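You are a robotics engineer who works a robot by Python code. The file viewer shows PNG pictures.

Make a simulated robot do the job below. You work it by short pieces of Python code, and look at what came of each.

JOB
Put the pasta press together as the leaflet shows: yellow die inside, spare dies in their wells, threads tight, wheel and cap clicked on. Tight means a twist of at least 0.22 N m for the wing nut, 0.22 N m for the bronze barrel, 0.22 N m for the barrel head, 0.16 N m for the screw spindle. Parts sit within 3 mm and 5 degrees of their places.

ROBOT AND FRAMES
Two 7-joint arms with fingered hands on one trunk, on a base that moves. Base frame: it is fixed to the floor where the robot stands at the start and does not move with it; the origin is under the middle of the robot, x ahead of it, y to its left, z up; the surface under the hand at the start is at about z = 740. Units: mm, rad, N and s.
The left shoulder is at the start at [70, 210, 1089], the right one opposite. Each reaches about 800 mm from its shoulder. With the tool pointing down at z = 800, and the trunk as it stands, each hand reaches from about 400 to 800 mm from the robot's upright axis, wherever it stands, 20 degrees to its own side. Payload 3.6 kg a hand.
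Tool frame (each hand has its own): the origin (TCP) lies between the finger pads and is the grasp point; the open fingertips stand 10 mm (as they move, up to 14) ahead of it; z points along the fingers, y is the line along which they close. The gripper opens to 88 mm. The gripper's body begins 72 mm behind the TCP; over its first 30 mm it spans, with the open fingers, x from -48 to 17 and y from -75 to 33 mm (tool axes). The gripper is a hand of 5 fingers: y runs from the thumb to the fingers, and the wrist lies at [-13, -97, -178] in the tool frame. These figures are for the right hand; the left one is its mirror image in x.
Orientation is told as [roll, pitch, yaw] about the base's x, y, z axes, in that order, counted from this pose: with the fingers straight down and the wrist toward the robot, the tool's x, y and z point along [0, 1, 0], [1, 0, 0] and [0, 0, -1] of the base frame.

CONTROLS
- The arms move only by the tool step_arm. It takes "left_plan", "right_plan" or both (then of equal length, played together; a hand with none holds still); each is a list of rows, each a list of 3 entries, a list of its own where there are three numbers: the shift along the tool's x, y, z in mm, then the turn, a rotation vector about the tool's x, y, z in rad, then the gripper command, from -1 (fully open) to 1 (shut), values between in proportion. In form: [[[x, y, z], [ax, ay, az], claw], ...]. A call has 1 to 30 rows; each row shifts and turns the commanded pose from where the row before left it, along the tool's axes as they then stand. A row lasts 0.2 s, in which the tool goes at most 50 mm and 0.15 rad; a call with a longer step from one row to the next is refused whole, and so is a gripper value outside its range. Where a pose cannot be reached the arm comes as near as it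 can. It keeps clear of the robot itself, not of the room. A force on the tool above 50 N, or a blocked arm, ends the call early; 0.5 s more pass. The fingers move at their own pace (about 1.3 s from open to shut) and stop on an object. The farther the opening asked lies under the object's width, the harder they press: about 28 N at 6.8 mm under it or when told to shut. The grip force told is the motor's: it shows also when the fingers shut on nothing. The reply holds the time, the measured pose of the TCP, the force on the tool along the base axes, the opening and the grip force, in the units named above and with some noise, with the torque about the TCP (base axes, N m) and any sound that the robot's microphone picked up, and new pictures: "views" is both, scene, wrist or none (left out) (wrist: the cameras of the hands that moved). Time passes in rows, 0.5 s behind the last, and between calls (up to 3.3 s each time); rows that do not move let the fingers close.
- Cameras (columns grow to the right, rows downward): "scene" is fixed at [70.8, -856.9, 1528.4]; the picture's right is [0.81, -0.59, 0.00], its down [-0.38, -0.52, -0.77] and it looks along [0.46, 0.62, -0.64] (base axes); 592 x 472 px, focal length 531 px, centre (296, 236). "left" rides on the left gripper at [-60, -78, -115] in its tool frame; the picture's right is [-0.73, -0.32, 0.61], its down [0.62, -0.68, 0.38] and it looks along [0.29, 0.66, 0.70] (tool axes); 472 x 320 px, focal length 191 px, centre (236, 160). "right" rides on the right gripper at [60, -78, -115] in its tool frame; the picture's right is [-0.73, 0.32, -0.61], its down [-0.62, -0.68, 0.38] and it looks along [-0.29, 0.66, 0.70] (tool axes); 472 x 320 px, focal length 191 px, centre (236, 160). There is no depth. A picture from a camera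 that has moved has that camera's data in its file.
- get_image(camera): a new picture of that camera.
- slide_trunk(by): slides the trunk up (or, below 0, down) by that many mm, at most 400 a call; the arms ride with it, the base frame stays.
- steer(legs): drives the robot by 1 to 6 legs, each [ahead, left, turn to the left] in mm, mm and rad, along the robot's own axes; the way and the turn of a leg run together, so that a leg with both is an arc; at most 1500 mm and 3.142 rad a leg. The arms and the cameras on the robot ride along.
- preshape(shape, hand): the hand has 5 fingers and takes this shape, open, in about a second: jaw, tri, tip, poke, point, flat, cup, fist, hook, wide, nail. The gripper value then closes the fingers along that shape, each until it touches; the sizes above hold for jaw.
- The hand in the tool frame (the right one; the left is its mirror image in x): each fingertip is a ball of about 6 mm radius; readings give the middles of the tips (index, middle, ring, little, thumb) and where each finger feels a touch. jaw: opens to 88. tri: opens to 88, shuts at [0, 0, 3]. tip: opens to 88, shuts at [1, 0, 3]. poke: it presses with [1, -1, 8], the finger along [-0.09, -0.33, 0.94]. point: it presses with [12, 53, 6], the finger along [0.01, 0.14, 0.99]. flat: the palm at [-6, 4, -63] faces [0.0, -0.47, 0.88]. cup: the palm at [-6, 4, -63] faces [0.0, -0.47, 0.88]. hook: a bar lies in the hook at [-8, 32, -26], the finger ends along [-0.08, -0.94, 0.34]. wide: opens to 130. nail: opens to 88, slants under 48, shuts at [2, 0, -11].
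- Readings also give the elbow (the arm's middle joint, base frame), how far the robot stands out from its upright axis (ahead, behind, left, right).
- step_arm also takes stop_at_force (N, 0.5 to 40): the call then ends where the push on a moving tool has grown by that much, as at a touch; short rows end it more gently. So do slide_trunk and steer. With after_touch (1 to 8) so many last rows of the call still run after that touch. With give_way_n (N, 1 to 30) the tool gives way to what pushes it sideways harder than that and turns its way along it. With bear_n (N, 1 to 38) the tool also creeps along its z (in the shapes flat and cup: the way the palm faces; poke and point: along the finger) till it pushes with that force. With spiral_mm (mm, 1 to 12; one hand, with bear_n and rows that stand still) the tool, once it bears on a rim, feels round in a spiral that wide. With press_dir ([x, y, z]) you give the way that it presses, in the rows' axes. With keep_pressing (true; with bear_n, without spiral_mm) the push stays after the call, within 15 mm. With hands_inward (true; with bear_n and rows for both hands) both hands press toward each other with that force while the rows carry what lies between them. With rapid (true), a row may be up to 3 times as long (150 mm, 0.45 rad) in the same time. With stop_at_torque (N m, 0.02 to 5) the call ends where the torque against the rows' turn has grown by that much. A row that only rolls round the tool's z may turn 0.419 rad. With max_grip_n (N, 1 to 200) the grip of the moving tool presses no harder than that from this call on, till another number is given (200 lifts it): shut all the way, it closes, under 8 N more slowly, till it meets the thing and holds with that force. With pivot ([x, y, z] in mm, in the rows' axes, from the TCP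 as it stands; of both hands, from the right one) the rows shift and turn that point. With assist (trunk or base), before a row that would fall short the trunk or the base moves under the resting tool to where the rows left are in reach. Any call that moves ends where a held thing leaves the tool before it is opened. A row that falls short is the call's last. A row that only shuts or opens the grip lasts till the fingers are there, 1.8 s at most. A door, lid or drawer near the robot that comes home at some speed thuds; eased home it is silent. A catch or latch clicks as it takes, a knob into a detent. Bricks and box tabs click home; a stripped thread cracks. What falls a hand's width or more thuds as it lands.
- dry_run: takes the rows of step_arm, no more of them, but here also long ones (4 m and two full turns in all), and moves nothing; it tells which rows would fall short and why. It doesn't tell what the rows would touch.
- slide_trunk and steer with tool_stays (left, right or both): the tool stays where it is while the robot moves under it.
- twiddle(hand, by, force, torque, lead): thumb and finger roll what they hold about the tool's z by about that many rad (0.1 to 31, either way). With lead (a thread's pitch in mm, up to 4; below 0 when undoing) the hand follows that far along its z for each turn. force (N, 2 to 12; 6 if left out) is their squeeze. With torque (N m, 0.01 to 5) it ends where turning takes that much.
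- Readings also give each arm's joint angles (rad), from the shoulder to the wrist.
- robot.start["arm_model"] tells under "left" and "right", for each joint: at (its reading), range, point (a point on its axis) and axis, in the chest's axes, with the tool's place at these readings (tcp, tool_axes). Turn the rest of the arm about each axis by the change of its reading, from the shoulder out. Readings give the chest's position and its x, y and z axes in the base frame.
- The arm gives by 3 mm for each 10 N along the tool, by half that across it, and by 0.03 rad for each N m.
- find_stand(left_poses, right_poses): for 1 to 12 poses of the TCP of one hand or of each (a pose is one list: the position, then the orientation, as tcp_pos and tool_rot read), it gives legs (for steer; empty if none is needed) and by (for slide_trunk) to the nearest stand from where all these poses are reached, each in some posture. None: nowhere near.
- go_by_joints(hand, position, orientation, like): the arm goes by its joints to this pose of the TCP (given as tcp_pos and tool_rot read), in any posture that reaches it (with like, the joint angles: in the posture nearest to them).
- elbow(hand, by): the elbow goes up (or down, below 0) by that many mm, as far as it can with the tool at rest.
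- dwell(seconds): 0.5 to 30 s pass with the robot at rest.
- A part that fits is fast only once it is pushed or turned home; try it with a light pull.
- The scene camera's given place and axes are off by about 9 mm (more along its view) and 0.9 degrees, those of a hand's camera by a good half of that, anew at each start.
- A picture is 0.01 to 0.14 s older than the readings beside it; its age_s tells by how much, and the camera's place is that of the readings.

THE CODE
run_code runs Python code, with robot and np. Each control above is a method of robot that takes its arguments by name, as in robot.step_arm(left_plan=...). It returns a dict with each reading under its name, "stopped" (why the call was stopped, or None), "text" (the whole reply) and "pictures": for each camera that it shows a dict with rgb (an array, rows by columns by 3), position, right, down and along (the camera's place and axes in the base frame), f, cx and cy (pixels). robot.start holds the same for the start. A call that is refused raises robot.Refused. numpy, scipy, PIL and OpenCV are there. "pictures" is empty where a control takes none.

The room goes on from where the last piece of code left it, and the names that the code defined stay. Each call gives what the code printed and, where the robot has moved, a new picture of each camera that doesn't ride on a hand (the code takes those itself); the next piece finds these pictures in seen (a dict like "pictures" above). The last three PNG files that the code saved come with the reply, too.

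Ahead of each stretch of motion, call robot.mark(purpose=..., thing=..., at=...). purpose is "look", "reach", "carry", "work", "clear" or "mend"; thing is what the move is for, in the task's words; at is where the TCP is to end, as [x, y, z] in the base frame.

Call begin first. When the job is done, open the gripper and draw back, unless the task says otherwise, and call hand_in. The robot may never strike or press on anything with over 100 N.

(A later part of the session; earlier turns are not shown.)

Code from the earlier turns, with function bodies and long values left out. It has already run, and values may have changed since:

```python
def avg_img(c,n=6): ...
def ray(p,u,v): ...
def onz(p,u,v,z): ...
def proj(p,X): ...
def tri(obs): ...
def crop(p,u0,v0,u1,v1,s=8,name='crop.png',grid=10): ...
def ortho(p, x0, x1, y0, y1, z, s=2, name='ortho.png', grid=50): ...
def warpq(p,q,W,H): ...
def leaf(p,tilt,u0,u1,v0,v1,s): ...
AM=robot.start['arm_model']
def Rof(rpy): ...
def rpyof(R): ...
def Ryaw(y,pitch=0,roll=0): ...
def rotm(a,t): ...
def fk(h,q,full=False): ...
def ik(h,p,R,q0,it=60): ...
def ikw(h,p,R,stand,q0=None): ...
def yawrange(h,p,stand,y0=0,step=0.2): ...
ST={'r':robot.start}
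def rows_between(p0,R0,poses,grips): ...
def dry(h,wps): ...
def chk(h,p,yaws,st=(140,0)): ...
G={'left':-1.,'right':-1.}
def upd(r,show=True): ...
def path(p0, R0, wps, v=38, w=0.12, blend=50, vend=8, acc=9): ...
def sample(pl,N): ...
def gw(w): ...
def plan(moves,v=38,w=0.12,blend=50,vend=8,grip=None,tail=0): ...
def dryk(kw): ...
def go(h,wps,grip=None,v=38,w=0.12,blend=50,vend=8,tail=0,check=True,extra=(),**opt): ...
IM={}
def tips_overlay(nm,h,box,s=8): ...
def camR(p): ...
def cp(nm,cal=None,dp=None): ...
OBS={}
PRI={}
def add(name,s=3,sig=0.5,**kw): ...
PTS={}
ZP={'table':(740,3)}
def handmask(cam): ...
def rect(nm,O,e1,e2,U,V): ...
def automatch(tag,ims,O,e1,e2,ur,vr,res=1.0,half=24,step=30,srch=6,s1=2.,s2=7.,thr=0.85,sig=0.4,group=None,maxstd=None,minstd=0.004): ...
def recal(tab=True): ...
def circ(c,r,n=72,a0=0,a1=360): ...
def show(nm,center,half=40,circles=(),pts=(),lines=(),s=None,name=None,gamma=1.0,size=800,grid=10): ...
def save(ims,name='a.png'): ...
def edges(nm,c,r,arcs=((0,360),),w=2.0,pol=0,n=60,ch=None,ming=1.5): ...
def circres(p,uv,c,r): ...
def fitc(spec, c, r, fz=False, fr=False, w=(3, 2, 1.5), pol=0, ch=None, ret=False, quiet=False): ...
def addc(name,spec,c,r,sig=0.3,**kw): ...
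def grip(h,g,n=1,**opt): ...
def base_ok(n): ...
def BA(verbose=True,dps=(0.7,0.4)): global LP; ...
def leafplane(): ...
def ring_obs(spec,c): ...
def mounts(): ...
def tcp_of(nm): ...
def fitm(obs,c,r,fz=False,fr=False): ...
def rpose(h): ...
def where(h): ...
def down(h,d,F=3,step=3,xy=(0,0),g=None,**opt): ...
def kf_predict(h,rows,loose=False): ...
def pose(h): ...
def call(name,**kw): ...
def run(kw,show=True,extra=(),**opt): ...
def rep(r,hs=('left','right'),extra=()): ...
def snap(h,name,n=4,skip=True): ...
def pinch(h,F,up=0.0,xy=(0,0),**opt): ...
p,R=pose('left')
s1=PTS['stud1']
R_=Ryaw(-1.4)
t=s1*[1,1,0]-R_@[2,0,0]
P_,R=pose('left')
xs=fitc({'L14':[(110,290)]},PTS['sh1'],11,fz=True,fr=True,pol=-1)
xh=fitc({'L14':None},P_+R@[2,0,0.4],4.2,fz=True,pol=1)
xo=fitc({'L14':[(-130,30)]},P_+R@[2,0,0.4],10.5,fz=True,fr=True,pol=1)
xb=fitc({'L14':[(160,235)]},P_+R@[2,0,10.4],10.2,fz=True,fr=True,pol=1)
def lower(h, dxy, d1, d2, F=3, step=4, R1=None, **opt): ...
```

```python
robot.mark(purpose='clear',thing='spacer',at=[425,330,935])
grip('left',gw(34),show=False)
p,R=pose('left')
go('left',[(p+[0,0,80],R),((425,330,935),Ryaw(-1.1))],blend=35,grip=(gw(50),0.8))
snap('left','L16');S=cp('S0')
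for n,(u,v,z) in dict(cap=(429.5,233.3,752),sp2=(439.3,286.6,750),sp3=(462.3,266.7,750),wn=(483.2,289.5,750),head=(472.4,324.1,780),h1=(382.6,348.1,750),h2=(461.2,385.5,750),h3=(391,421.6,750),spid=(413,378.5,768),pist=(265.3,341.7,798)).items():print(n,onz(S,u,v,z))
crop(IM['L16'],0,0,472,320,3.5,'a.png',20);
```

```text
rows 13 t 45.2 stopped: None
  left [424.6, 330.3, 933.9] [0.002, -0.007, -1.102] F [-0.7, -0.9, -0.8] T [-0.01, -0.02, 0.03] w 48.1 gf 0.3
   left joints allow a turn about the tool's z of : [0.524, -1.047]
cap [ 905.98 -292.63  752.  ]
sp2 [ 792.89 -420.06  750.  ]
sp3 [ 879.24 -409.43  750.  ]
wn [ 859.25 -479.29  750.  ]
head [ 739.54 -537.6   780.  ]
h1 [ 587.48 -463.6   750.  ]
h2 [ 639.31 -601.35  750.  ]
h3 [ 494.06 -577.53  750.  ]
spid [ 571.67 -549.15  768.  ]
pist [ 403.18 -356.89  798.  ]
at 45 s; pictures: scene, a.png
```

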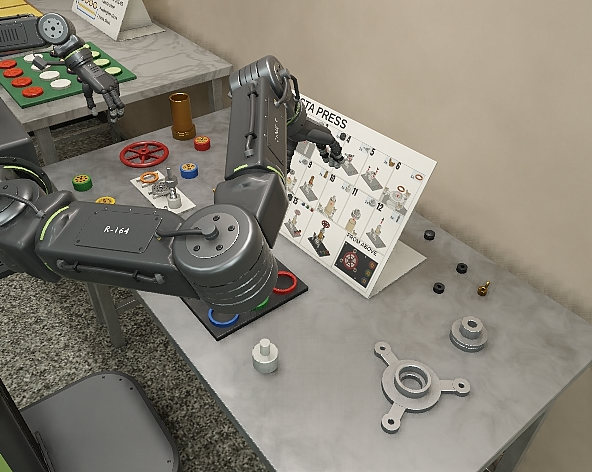

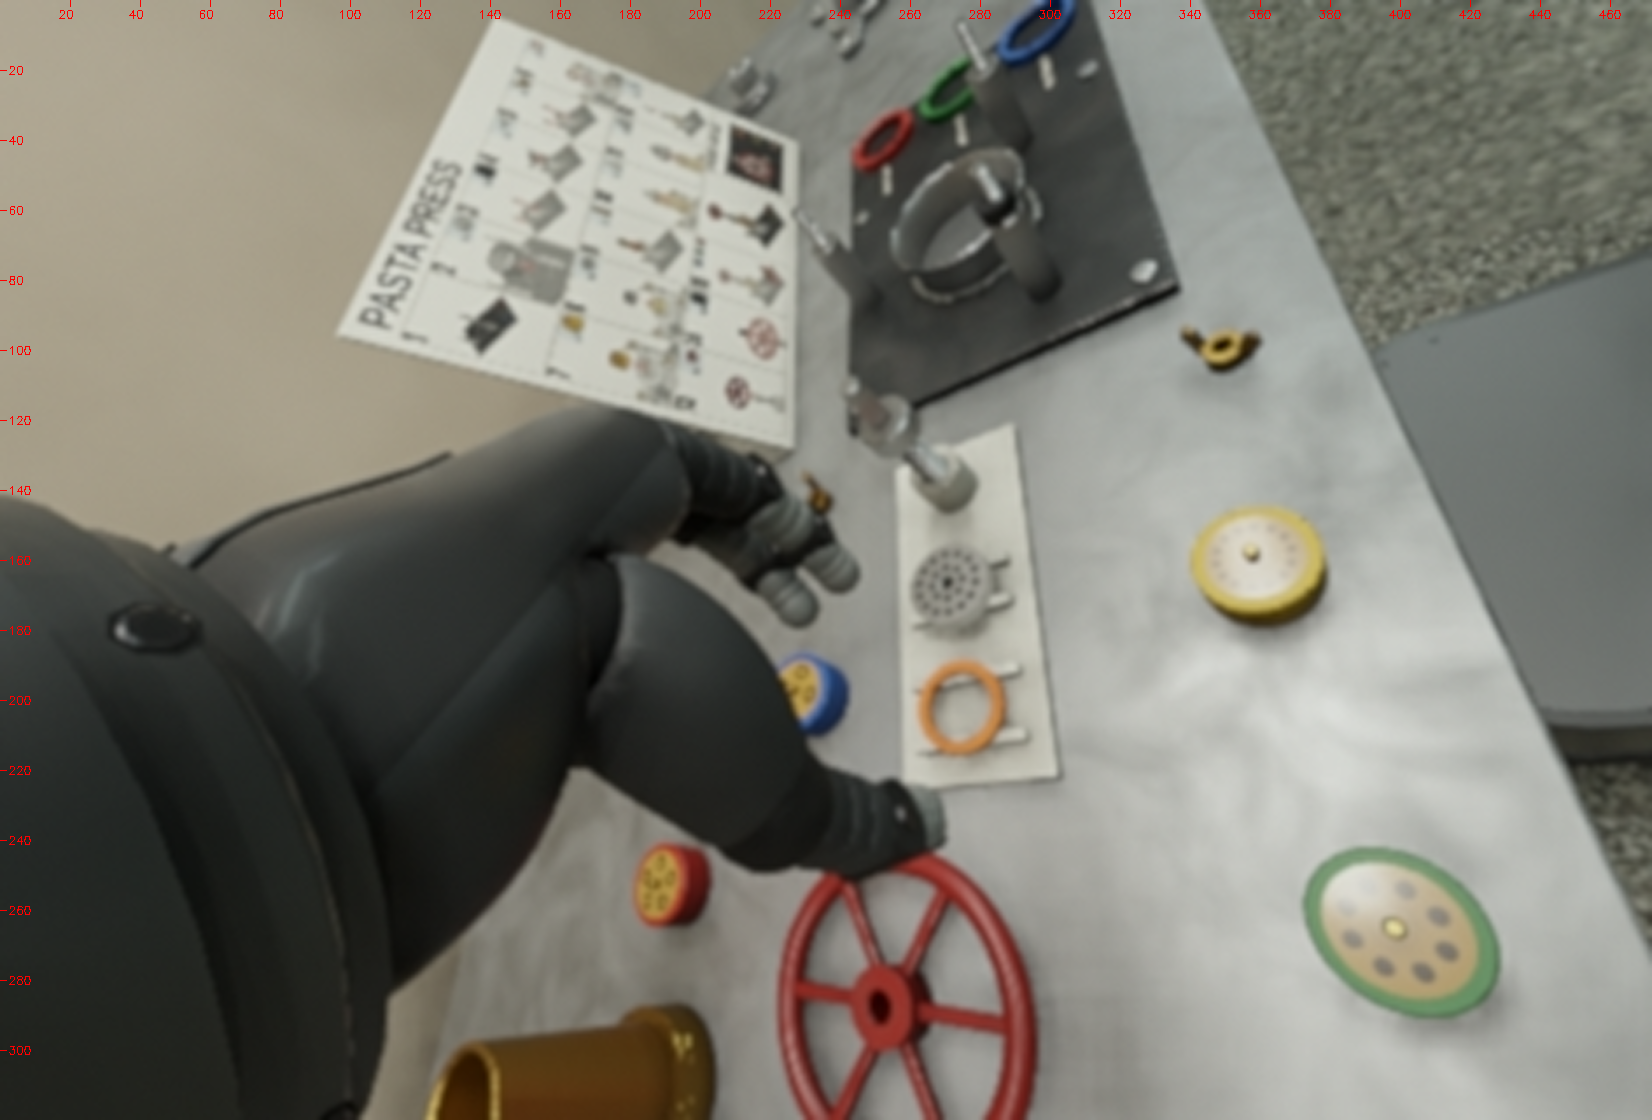

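```python
def margin(h,p,yaw,stand):
    q,e1,e2=ikw(h,p,Ryaw(yaw),stand);lo,hi=np.array(AM[h]['range']).T
    return 'X' if e1>1.5 or e2>.01 else f'{q[3]:.2f}/{abs(q[5]):.2f}'
for stand in [(175,-205,0,1089),(175,-260,0,1089),(150,-260,0.2,1089),(175,-240,0,1050)]:
    print(stand)
    for n,p in dict(sp3=(879,-409,750),wn=(859,-479,750),spid=(573,-548,760),stud2=(422,-114,825),stud2h=(422,-114,880),stud0=(548,-37,825),cen=(463,-39,845),cenh=(463,-39,890),cap=(906,-293,750)).items():
        print('  ',n,[(y,margin('right',p,y,stand)) for y in(-0.4,0,0.4,0.8,1.2)])
```

```text
(175, -205, 0, 1089)
   sp3 [(-0.4, '0.87/1.03'), (0, '0.90/0.89'), (0.4, '0.76/0.84'), (0.8, 'X'), (1.2, 'X')]
   wn [(-0.4, '1.04/1.02'), (0, '1.02/0.87'), (0.4, '0.86/0.86'), (0.8, '0.37/1.02'), (1.2, 'X')]
   spid [(-0.4, '2.29/1.11'), (0, '2.24/0.75'), (0.4, '2.13/0.48'), (0.8, '1.98/0.53'), (1.2, '1.83/0.82')]
   stud2 [(-0.4, 'X'), (0, '2.24/1.41'), (0.4, '2.36/1.29'), (0.8, '2.41/1.17'), (1.2, '2.39/1.07')]
   stud2h [(-0.4, 'X'), (0, '2.28/1.28'), (0.4, '2.40/1.20'), (0.8, '2.46/1.09'), (1.2, '2.44/1.01')]
   stud0 [(-0.4, 'X'), (0, '1.74/1.30'), (0.4, '1.85/1.18'), (0.8, '1.89/1.11'), (1.2, '1.84/1.06')]
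   cen [(-0.4, 'X'), (0, 'X'), (0.4, '2.05/1.27'), (0.8, '2.11/1.15'), (1.2, '2.09/1.09')]
   cenh [(-0.4, 'X'), (0, '1.95/1.35'), (0.4, '2.07/1.21'), (0.8, '2.13/1.13'), (1.2, '2.12/1.09')]
   cap [(-0.4, 'X'), (0, '0.32/0.77'), (0.4, 'X'), (0.8, 'X'), (1.2, 'X')]
(175, -260, 0, 1089)
   sp3 [(-0.4, '0.81/1.05'), (0, '0.88/0.91'), (0.4, '0.77/0.84'), (0.8, '0.23/0.93'), (1.2, 'X')]
   wn [(-0.4, '1.04/1.06'), (0, '1.06/0.92'), (0.4, '0.94/0.86'), (0.8, '0.61/0.98'), (1.2, 'X')]
   spid [(-0.4, '2.35/1.27'), (0, '2.32/0.94'), (0.4, '2.23/0.64'), (0.8, '2.10/0.56'), (1.2, '1.95/0.78')]
   stud2 [(-0.4, 'X'), (0, 'X'), (0.4, '2.16/1.33'), (0.8, '2.23/1.19'), (1.2, '2.23/1.12')]
   stud2h [(-0.4, 'X'), (0, 'X'), (0.4, '2.20/1.25'), (0.8, '2.27/1.13'), (1.2, '2.27/1.10')]
   stud0 [(-0.4, 'X'), (0, 'X'), (0.4, '1.64/1.25'), (0.8, '1.69/1.12'), (1.2, '1.65/1.05')]
   cen [(-0.4, 'X'), (0, 'X'), (0.4, '1.83/1.37'), (0.8, '1.91/1.20'), (1.2, '1.90/1.09')]
   cenh [(-0.4, 'X'), (0, 'X'), (0.4, '1.85/1.30'), (0.8, '1.93/1.16'), (1.2, '1.92/1.09')]
   cap [(-0.4, 'X'), (0, 'X'), (0.4, 'X'), (0.8, 'X'), (1.2, 'X')]
(150, -260, 0.2, 1089)
   sp3 [(-0.4, '0.97/1.08'), (0, '1.02/0.92'), (0.4, '0.93/0.83'), (0.8, '0.63/0.93'), (1.2, 'X')]
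   wn [(-0.4, '1.16/1.06'), (0, '1.17/0.89'), (0.4, '1.05/0.82'), (0.8, '0.77/0.96'), (1.2, 'X')]
   spid [(-0.4, '2.38/1.22'), (0, '2.34/0.83'), (0.4, '2.25/0.48'), (0.8, '2.11/0.35'), (1.2, '1.97/0.60')]
   stud2 [(-0.4, 'X'), (0, '2.12/1.34'), (0.4, '2.24/1.26'), (0.8, '2.31/1.16'), (1.2, '2.31/1.08')]
   stud2h [(-0.4, '2.00/1.34'), (0, '2.16/1.27'), (0.4, '2.28/1.18'), (0.8, '2.36/1.10'), (1.2, '2.35/1.03')]
   stud0 [(-0.4, 'X'), (0, '1.62/1.27'), (0.4, '1.75/1.17'), (0.8, '1.80/1.12'), (1.2, '1.76/1.06')]
   cen [(-0.4, 'X'), (0, '1.79/1.35'), (0.4, '1.93/1.23'), (0.8, '2.00/1.14'), (1.2, '2.00/1.10')]
   cenh [(-0.4, 'X'), (0, '1.81/1.31'), (0.4, '1.95/1.19'), (0.8, '2.02/1.13'), (1.2, '2.02/1.09')]
   cap [(-0.4, 'X'), (0, '0.51/0.85'), (0.4, '0.42/0.76'), (0.8, 'X'), (1.2, 'X')]
(175, -240, 0, 1050)
   sp3 [(-0.4, '0.93/1.10'), (0, '0.99/0.98'), (0.4, '0.88/0.92'), (0.8, '0.53/1.01'), (1.2, 'X')]
   wn [(-0.4, '1.13/1.10'), (0, '1.13/0.97'), (0.4, '1.01/0.93'), (0.8, '0.70/1.05'), (1.2, 'X')]
   spid [(-0.4, '2.40/1.26'), (0, '2.36/0.93'), (0.4, '2.26/0.64'), (0.8, '2.12/0.62'), (1.2, '1.97/0.86')]
   stud2 [(-0.4, 'X'), (0, 'X'), (0.4, '2.27/1.26'), (0.8, '2.33/1.13'), (1.2, '2.32/1.02')]
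   stud2h [(-0.4, 'X'), (0, '2.16/1.25'), (0.4, '2.28/1.16'), (0.8, '2.35/1.05'), (1.2, '2.34/0.97')]
   stud0 [(-0.4, 'X'), (0, '1.62/1.34'), (0.4, '1.75/1.20'), (0.8, '1.79/1.11'), (1.2, '1.75/1.06')]
   cen [(-0.4, 'X'), (0, 'X'), (0.4, '1.93/1.27'), (0.8, '2.00/1.13'), (1.2, '1.99/1.09')]
   cenh [(-0.4, 'X'), (0, 'X'), (0.4, '1.94/1.22'), (0.8, '2.01/1.09'), (1.2, '2.00/1.09')]
   cap [(-0.4, 'X'), (0, '0.39/0.86'), (0.4, '0.20/0.77'), (0.8, 'X'), (1.2, 'X')]
at 45 s; pictures: none, as the robot has not moved
```

```python
robot.mark(purpose='reach',thing='spacer',at=[793,-420,751])
r=call('steer',legs=[[115,-240,0]]);rep(r);print(r['robot x, y, heading'],r['chest position'])
where('left');where('right')
snap('left','L17',skip=False);snap('right','R17',skip=False);snap('scene','S17')
crop(IM['L17'],0,0,472,320,3.5,'a.png',20);crop(IM['R17'],0,0,472,320,3.5,'b.png',20);
```

```text
t 47.5 stopped: None
  left [541.6, 90.2, 934.9] [0.002, -0.001, -1.105] F [0.0, 0.3, -0.1] T [0.01, -0.05, -0.01] w 48.1 gf 0.0
  right [690.1, -486.4, 1028.2] [0.0, 0.003, -0.002] F [-0.6, 0.6, 0.4] T [0.0, -0.03, 0.02] w 87.8 gf 0.1
[176.2, -236.5, -0.001] [179.1, -236.9, 1086.9]
  > left [541.05  91.97 934.84] [    1.92    -1.01 -1104.7 ]
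  > right [ 689.83 -485.95 1027.86] [ 0.73  3.38 -1.73]
at 47 s; pictures: scene, a.png, b.png
```

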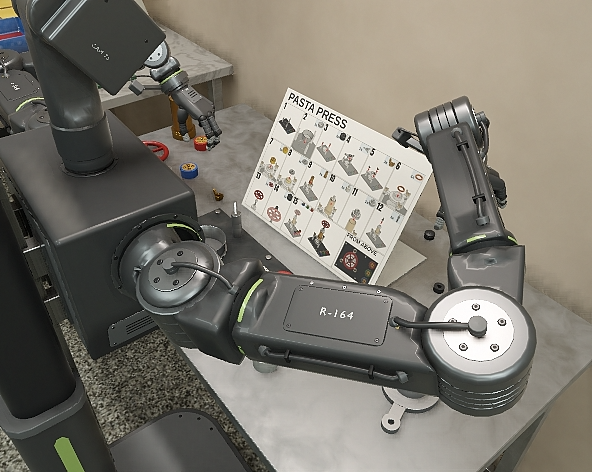

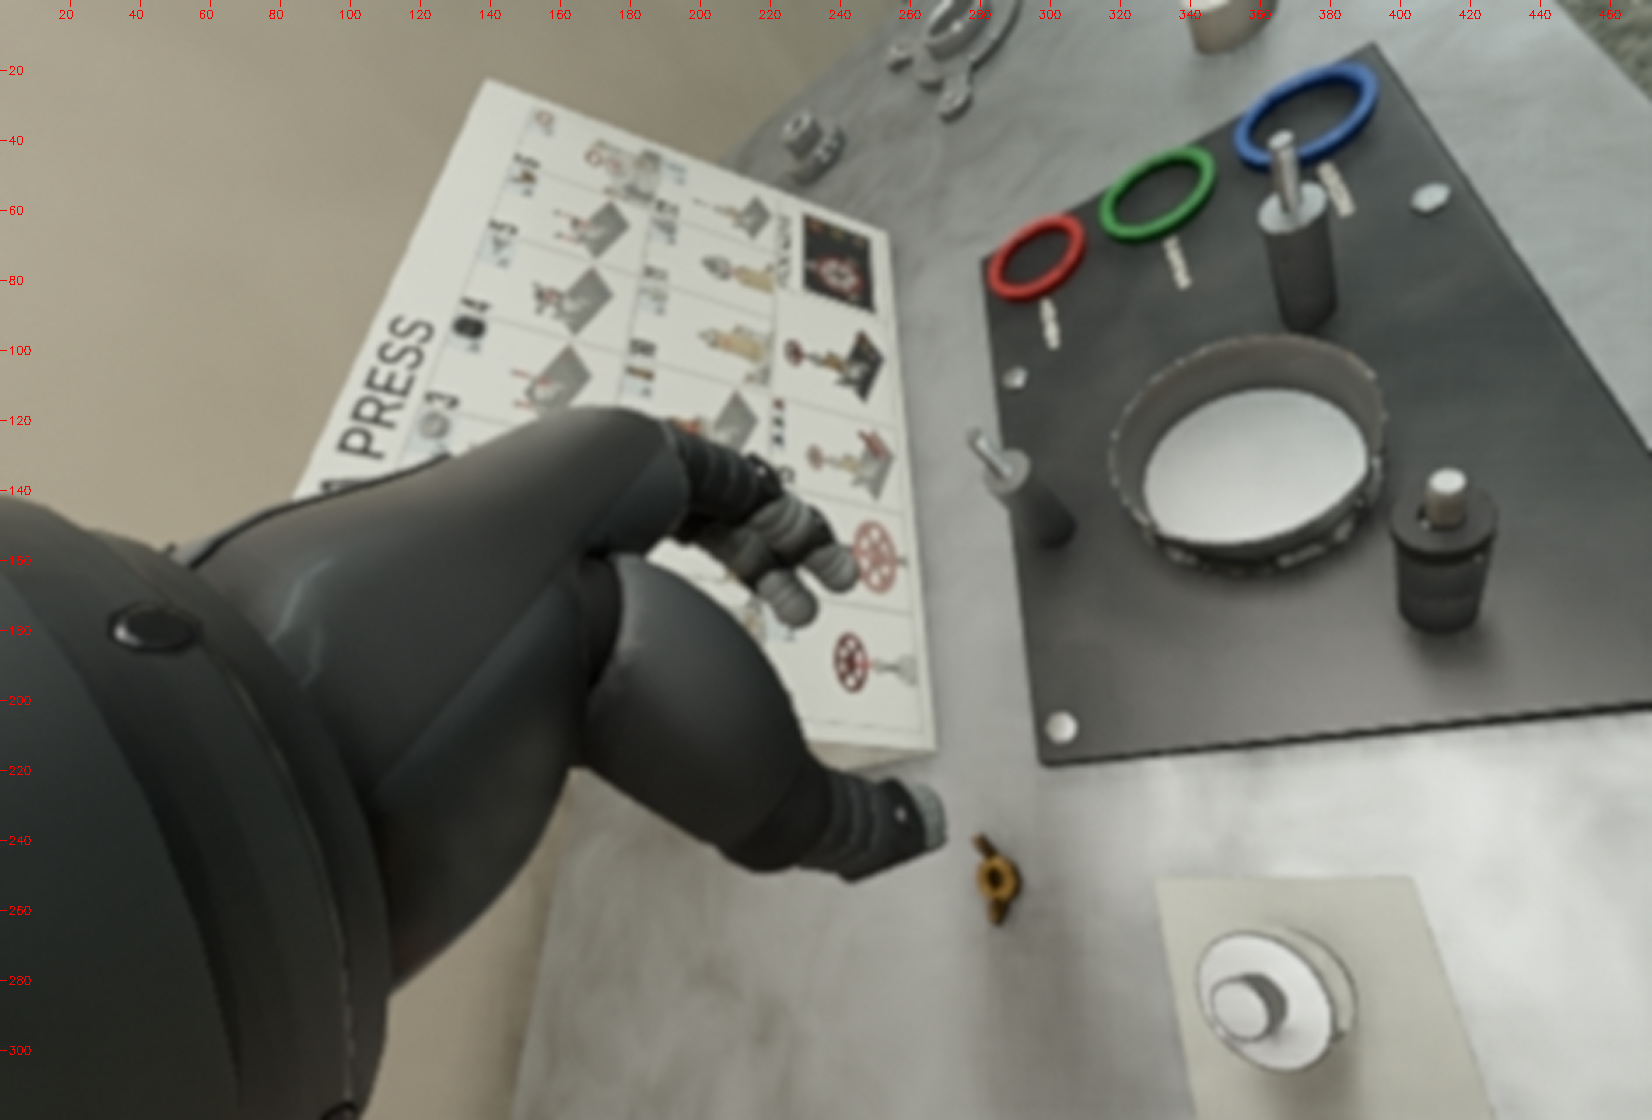

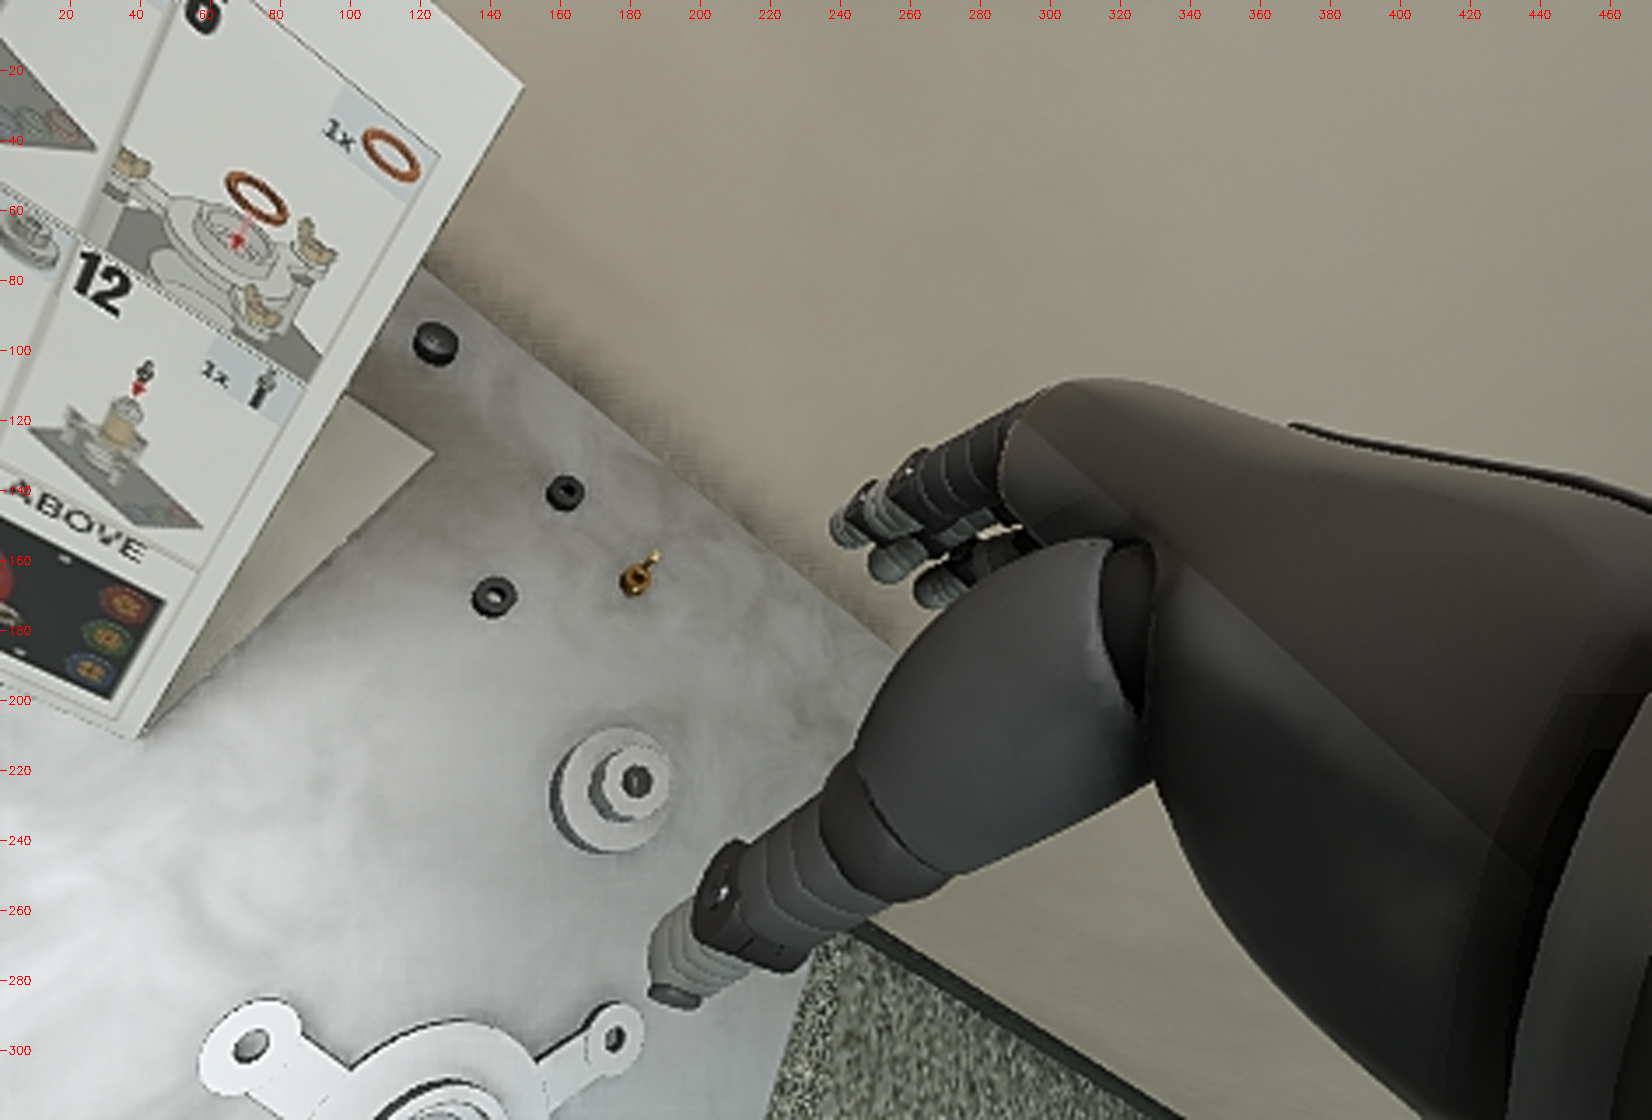

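```python
add('lTR',3.5,L17=(488,78),R17=(525,85));add('lBR',3.5,0.7,R17=(136,740));add('bFR',3.5,L17=(1015,378));add('bFL',3.5,L17=(1061,727));add('bNR',3.5,L17=(1430,198))
add('stud1',3.5,0.4,L17=(1447,481));add('stud2',3.5,0.5,L17=(1281,139));add('tFR',3.5,L17=(1155,880));add('tNR',3.5,L17=(1412,877))
OBS['stud2'].pop('L5')
add('sp2',3.5,R17=(495,595));add('sp3',3.5,R17=(566,490));add('sp3',1,S0=(462.3,266.7));PRI['sp3']=('sptop',0.3)
add('footR',3.5,R17=(434,455));add('footR',1,S0=(427,258.3))
add('spid1',3.5,R17=(616,1038));add('spid0',3.5,R17=(252,1045));add('spid0',1,S0=(382.6,348.1))
add('headt',3.5,R17=(638,781));add('headt',1,S0=(472.4,324.1))
add('sp1',1,0.4,L11=tuple(proj(cp('L11'),(756.47,329.7,750))))
for n in('spid0','spid1'):PRI[n]=('spid',0.3)
ZP['table']=(739.8,0.5);ZP['sptop']=(750,1)
E=BA(False);E=recal()
for k in E:
    if '_' not in k[0] and np.abs(E[k]).max()>0.7:print(k,E[k])
for n in PTS:
    if '_' not in n:print(n,PTS[n])
x=fitc({'L17':[(-140,-20)]},(463.5,-39,755),39,fz=True,pol=-1)
save([show('L17',(356,130),48,[((463.4,-38.8,784),46.5),((463.4,-38.8,756),48.3),((463.4,-38.8,755),39.3)],gamma=0.6),show('L17',(412,155),30,[(PTS['stud1'],3.1),(PTS['sh1']+[0,0,10],10.5)],gamma=.6)])
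```

```text
leaf {'S0': 59, 'L0': 27, 'R0': 50, 'L1': 24, 'R1': 47, 'S1': 44, 'L2': 0, 'L5': 25, 'L6': 0, 'L17': 29, 'R17': 3}
tab {'S0': 14, 'L0': 2, 'R0': 0, 'L1': 2, 'R1': 0, 'S1': 15, 'L2': 0, 'L5': 4, 'L6': 0, 'L17': 4, 'R17': 0}
left [-2.42  0.64 -6.13 -4.12  1.15 -1.43] +- [1.9  1.75 2.14 0.86 0.87 0.78]
right [ 3.22  6.17 -0.35 -0.45  3.01  9.62] +- [2.78 2.41 2.37 1.52 1.38 0.95]
scene [-0.29 23.48 -2.03  1.87 -4.93 17.54] +- [2.66 2.36 2.42 2.95 3.07 2.99]
{'bolt': (754.8, 1.0), 'plate': (753.6, 0.9), 'spid': (751.1, 1.2), 'sptop': (749.9, 0.8), 'stud': (845.8, 0.9), 'table': (739.8, 0.5), 'tray': (745.3, 1.5)} 120 pts [712.18  -0.07   0.58]
{'L0': (40, 0.09), 'L1': (35, 0.07), 'L11': (1, 0.07), 'L17': (41, 0.16), 'L2': (3, 0.2), 'L3': (2, 0.18), 'L5': (49, 0.16), 'L6': (7, 0.18), 'L7': (3, 0.18), 'L8': (3, 0.21), 'R0': (72, 0.07), 'R1': (63, 0.06), 'R17': (11, 0.13), 'S0': (68, 0.09), 'S1': (47, 0.08)}
lBL [625.07  64.27 745.96]
lTL [ 773.32   76.27 1004.63]
lBR [ 655.7  -352.57  744.36]
foot [819.33  78.12 738.04]
bFL [555.9   62.88 754.75]
bFR [ 559.53 -141.38  754.75]
tFR [529.25 123.62 745.33]
tNR [450.24 121.64 745.29]
tNL [446.37 319.23 745.32]
tFL [525.68 323.15 745.31]
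stud0 [547.99 -36.28 845.82]
sp1 [756.3  330.04 750.02]
sp2 [ 792.65 -418.03  749.83]
spid1 [ 639.08 -600.16  751.09]
whl [530.77 413.46 760.96]
dishrim [740.85 220.67 770.5 ]
lTR [ 802.96 -341.4  1004.89]
ring [463.29 -38.39 755.67]
stud1 [419.56  34.03 845.83]
bNL [366.55  59.23 754.76]
bNR [ 370.25 -145.11  754.75]
stud2 [ 422.02 -113.73  845.82]
pist [ 403.64 -355.53  797.92]
sh1 [419.6   34.1  813.72]
sp3 [ 878.55 -407.53  749.93]
footR [ 845.06 -339.69  742.74]
spid0 [ 587.57 -462.36  751.05]
headt [ 738.71 -536.3   781.03]
circle [462.56 -38.03 755.    40.87] n 20 med 0.03
at 47 s; pictures: a.png
```

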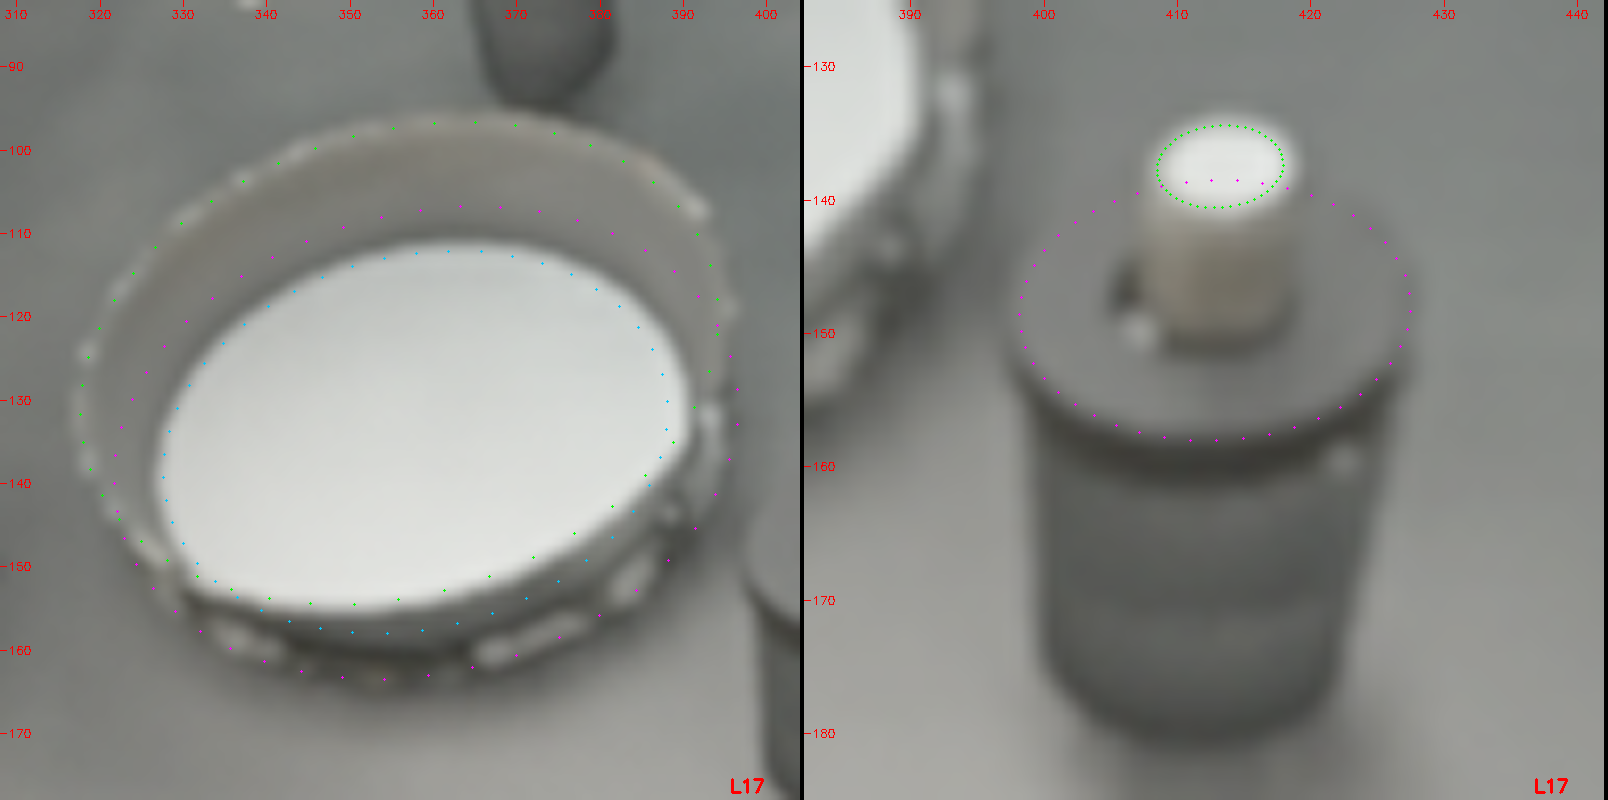

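```python
robot.mark(purpose='reach',thing='spacer',at=[793,-418,751])
r=call('preshape',shape='tri',hand='right');G['right']=-1
R_=Ryaw(0.6);s=PTS['sp2'];t=np.array([s[0],s[1],0])-R_@[-1.5,0,0]
go('right',[(t+[-5,-15,860],R_),(t+[0,0,785],R_)],grip=gw(38),vend=5,extra=('fingertips',))
where('right');snap('right','R18')
x=fitc({'R18':None},(s[0],s[1],750),4.3,fz=True,pol=1,w=(4,2,1.5));xo=fitc({'R18':[(-60,110)]},x[:3],10.5,fz=True,fr=True,pol=1)
save([crop(IM['R18'],0,0,472,320,2.5,None,20),show('R18',x[:3],22,[(x[:3],x[3]),(xo[:3],10.5),((x[0],x[1],740),10.5)],gamma=0.5,size=600)])
```

```text
rows 11 t 51.8 stopped: None
  right [789.3, -417.2, 785.8] [-0.001, 0.003, 0.6] F [0.0, 0.2, -0.2] T [0.02, 0.01, -0.02] w 37.7 gf 0.0
   right_fingertips : [[6.3, 25.0, 3.6], [-6.9, 25.2, 3.2], [-21.6, -5.6, -45.4], [-29.5, -7.3, -52.5], [-0.5, -25.7, 1.7]]
   right joints allow a turn about the tool's z of : [2.094, -1.047]
  > right [ 790.75 -417.39  785.81] [  0.13   2.11 600.23]
circle [ 792.41 -418.96  750.      4.68] n 53 med 0.13
circle [ 793.57 -418.52  750.     10.5 ] n 28 med 0.2
at 52 s; pictures: scene, a.png
```

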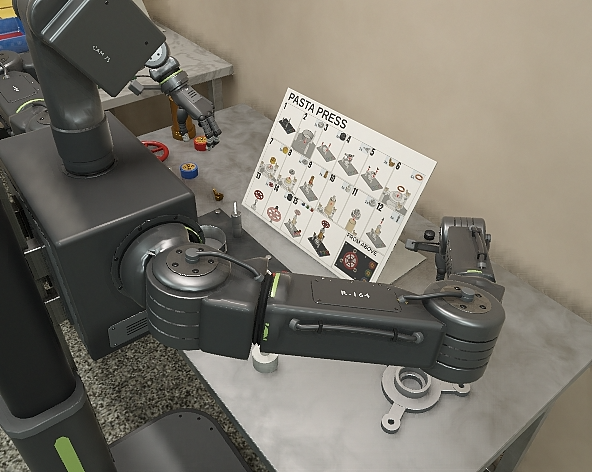

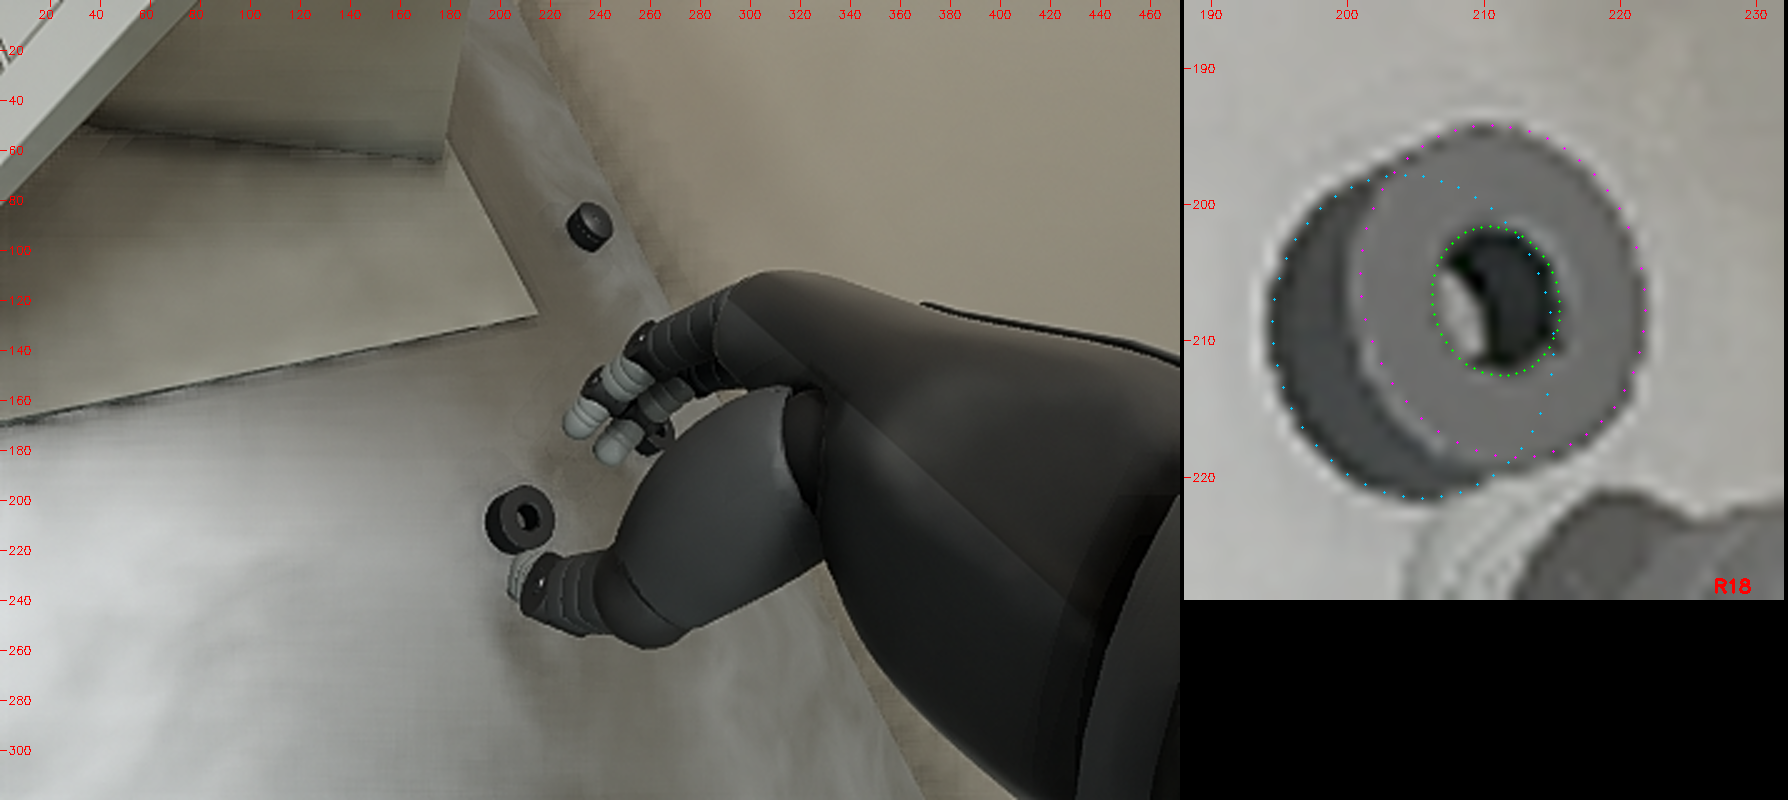

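```python
add('sp2',1,0.4,R18=tuple(proj(cp('R18'),(793,-418.8,750))));add('footR',2.5,R18=(538,315))
t=np.array([793,-418.8,0])-R_@[-0.7,0,0]
go('right',[(t+[0,0,756],R_)],v=14,vend=4)
p,R=pose('right');r=down('right',p[2]-751,2,2.5)
r=pinch('right',9)
where('right');snap('right','R19')
P_,R=pose('right');xh=fitc({'R19':None},P_+R@[-1,0,1],4.3,fz=True,pol=1,w=(4,2,1.5));print(R.T@(xh[:3]-P_))
show('R19',(230,195),40,[(xh[:3],xh[3])],gamma=0.6,name='a.png');
```

```text
rows 3 t 52.9 stopped: None
  right [793.5, -419.7, 755.0] [0.001, 0.002, 0.6] F [-0.2, 0.6, -0.5] T [0.02, -0.01, -0.04] w 37.7 gf 0.1
   right joints allow a turn about the tool's z of : [2.269, -1.047]
rows 2 t 53.8 stopped: None
  right [792.0, -418.1, 750.6] [0.001, 0.003, 0.6] F [-0.2, 0.2, -0.2] T [0.06, 0.01, 0.01] w 37.7 gf 0.0
   right joints allow a turn about the tool's z of : [2.269, 0.0]
rows 1 t 55.8 stopped: None
  right [792.1, -418.2, 750.6] [0.001, 0.003, 0.6] F [1.1, -0.4, -0.1] T [0.02, 0.02, 0.01] w 16.2 gf 9.1
   right_mean force : [-0.11, 0.1, 0.16]
   right_fingertips : [[6.8, 12.7, 2.9], [-8.5, 12.2, 3.1], [-21.3, -6.0, -51.1], [-29.8, -6.0, -56.2], [0.5, -14.9, 2.4]]
   right_touch : [[4.9, 9.1, 2.6], [-6.3, 9.1, 3.0], None, None, [1.0, -11.1, 2.2]]
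   right joints allow a turn about the tool's z of : [2.269, 0.0]
  > right [ 792.9  -418.94  751.01] [  0.94   2.46 599.82]
circle [ 790.17 -419.84  750.01    4.51] n 59 med 0.17
[ 0.8  -2.76  1.01]
at 56 s; pictures: scene, a.png
```

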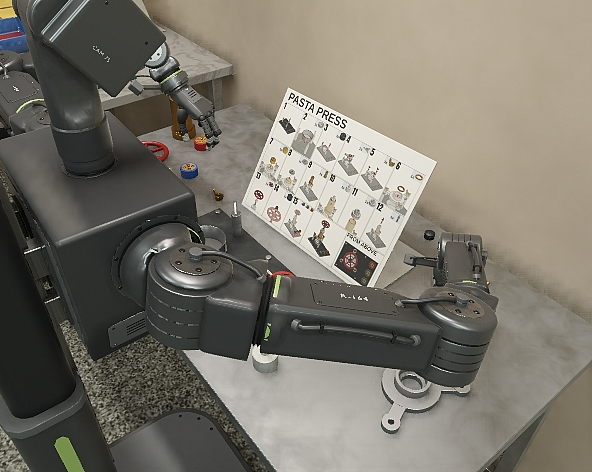

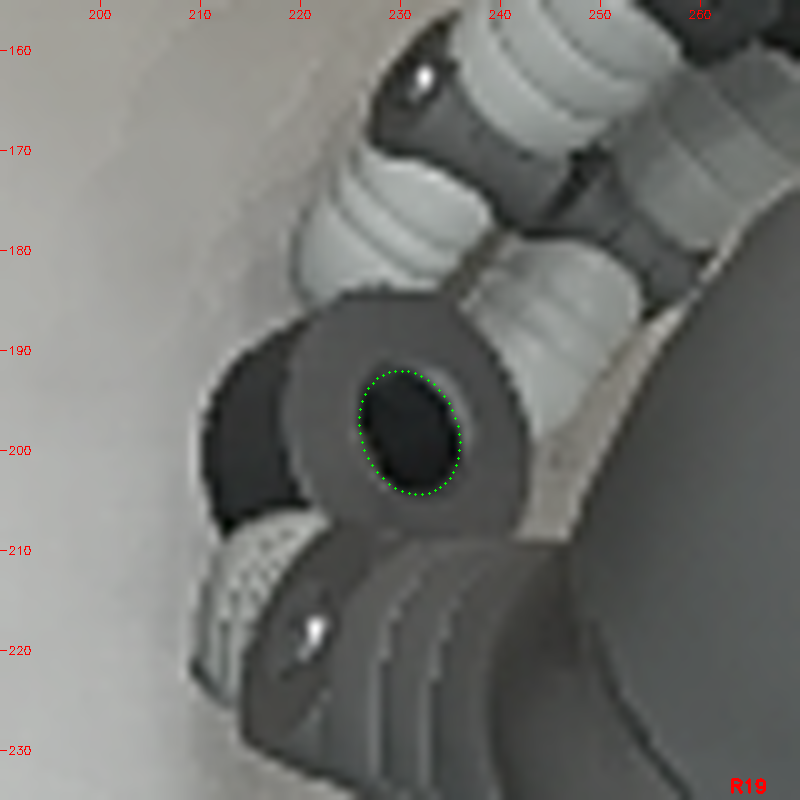

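```python
def tipcentre(h,idx=(0,1,4),T=None):
    T=np.array(ST['r'][h+'_fingertips'] if T is None else T)[list(idx),:2]
    A=np.c_[2*T,np.ones(len(T))];s=np.linalg.lstsq(A,(T**2).sum(1),rcond=None)[0];return s[:2],np.sqrt(s[2]+s[0]**2+s[1]**2)
print(tipcentre('right'))
p,R=pose('right');s=PTS['stud0'];R_=Ryaw(0.9);t=s*[1,1,0]-R_@[-0.3,-0.3,0]
robot.mark(purpose='carry',thing='spacer',at=[t[0],t[1],825])
go('right',[(p+[0,0,40],R),((620,-450,885),Ryaw(0.65)),(t+[0,-25,900],Ryaw(0.88)),(t+[0,0,878],R_)],blend=[20,90,25],vend=5)
where('right');snap('right','R20',skip=False);snap('left','L20');print(tipcentre('right'))
sh0=PTS['stud0']-[0,0,32.1]
save([crop(IM['R20'],0,0,472,320,2.2,None,20),show('R20',(215,200),36,[(PTS['stud0'],3.1),(sh0,10.8)],gamma=0.7)])
crop(IM['L20'],0,0,472,320,3,'b.png',20);
```

```text
(array([-0.44, -0.17]), np.float64(14.762866857950057))
rows 21 t 60.6 stopped: None
  right [548.3, -33.7, 877.7] [-0.001, -0.003, 0.894] F [-0.4, -0.5, 0.1] T [-0.01, 0.01, 0.01] w 15.2 gf 9.5
   right_touch : [[4.7, 8.9, 2.8], [-6.0, 8.9, 2.9], None, None, [0.9, -11.0, 1.8]]
   right joints allow a turn about the tool's z of : [0.873, -1.92]
  > right [548.75 -34.7  878.13] [ -1.42  -2.09 895.74]
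(array([-0.44, -0.17]), np.float64(14.762866857950057))
at 61 s; pictures: scene, a.png, b.png
```

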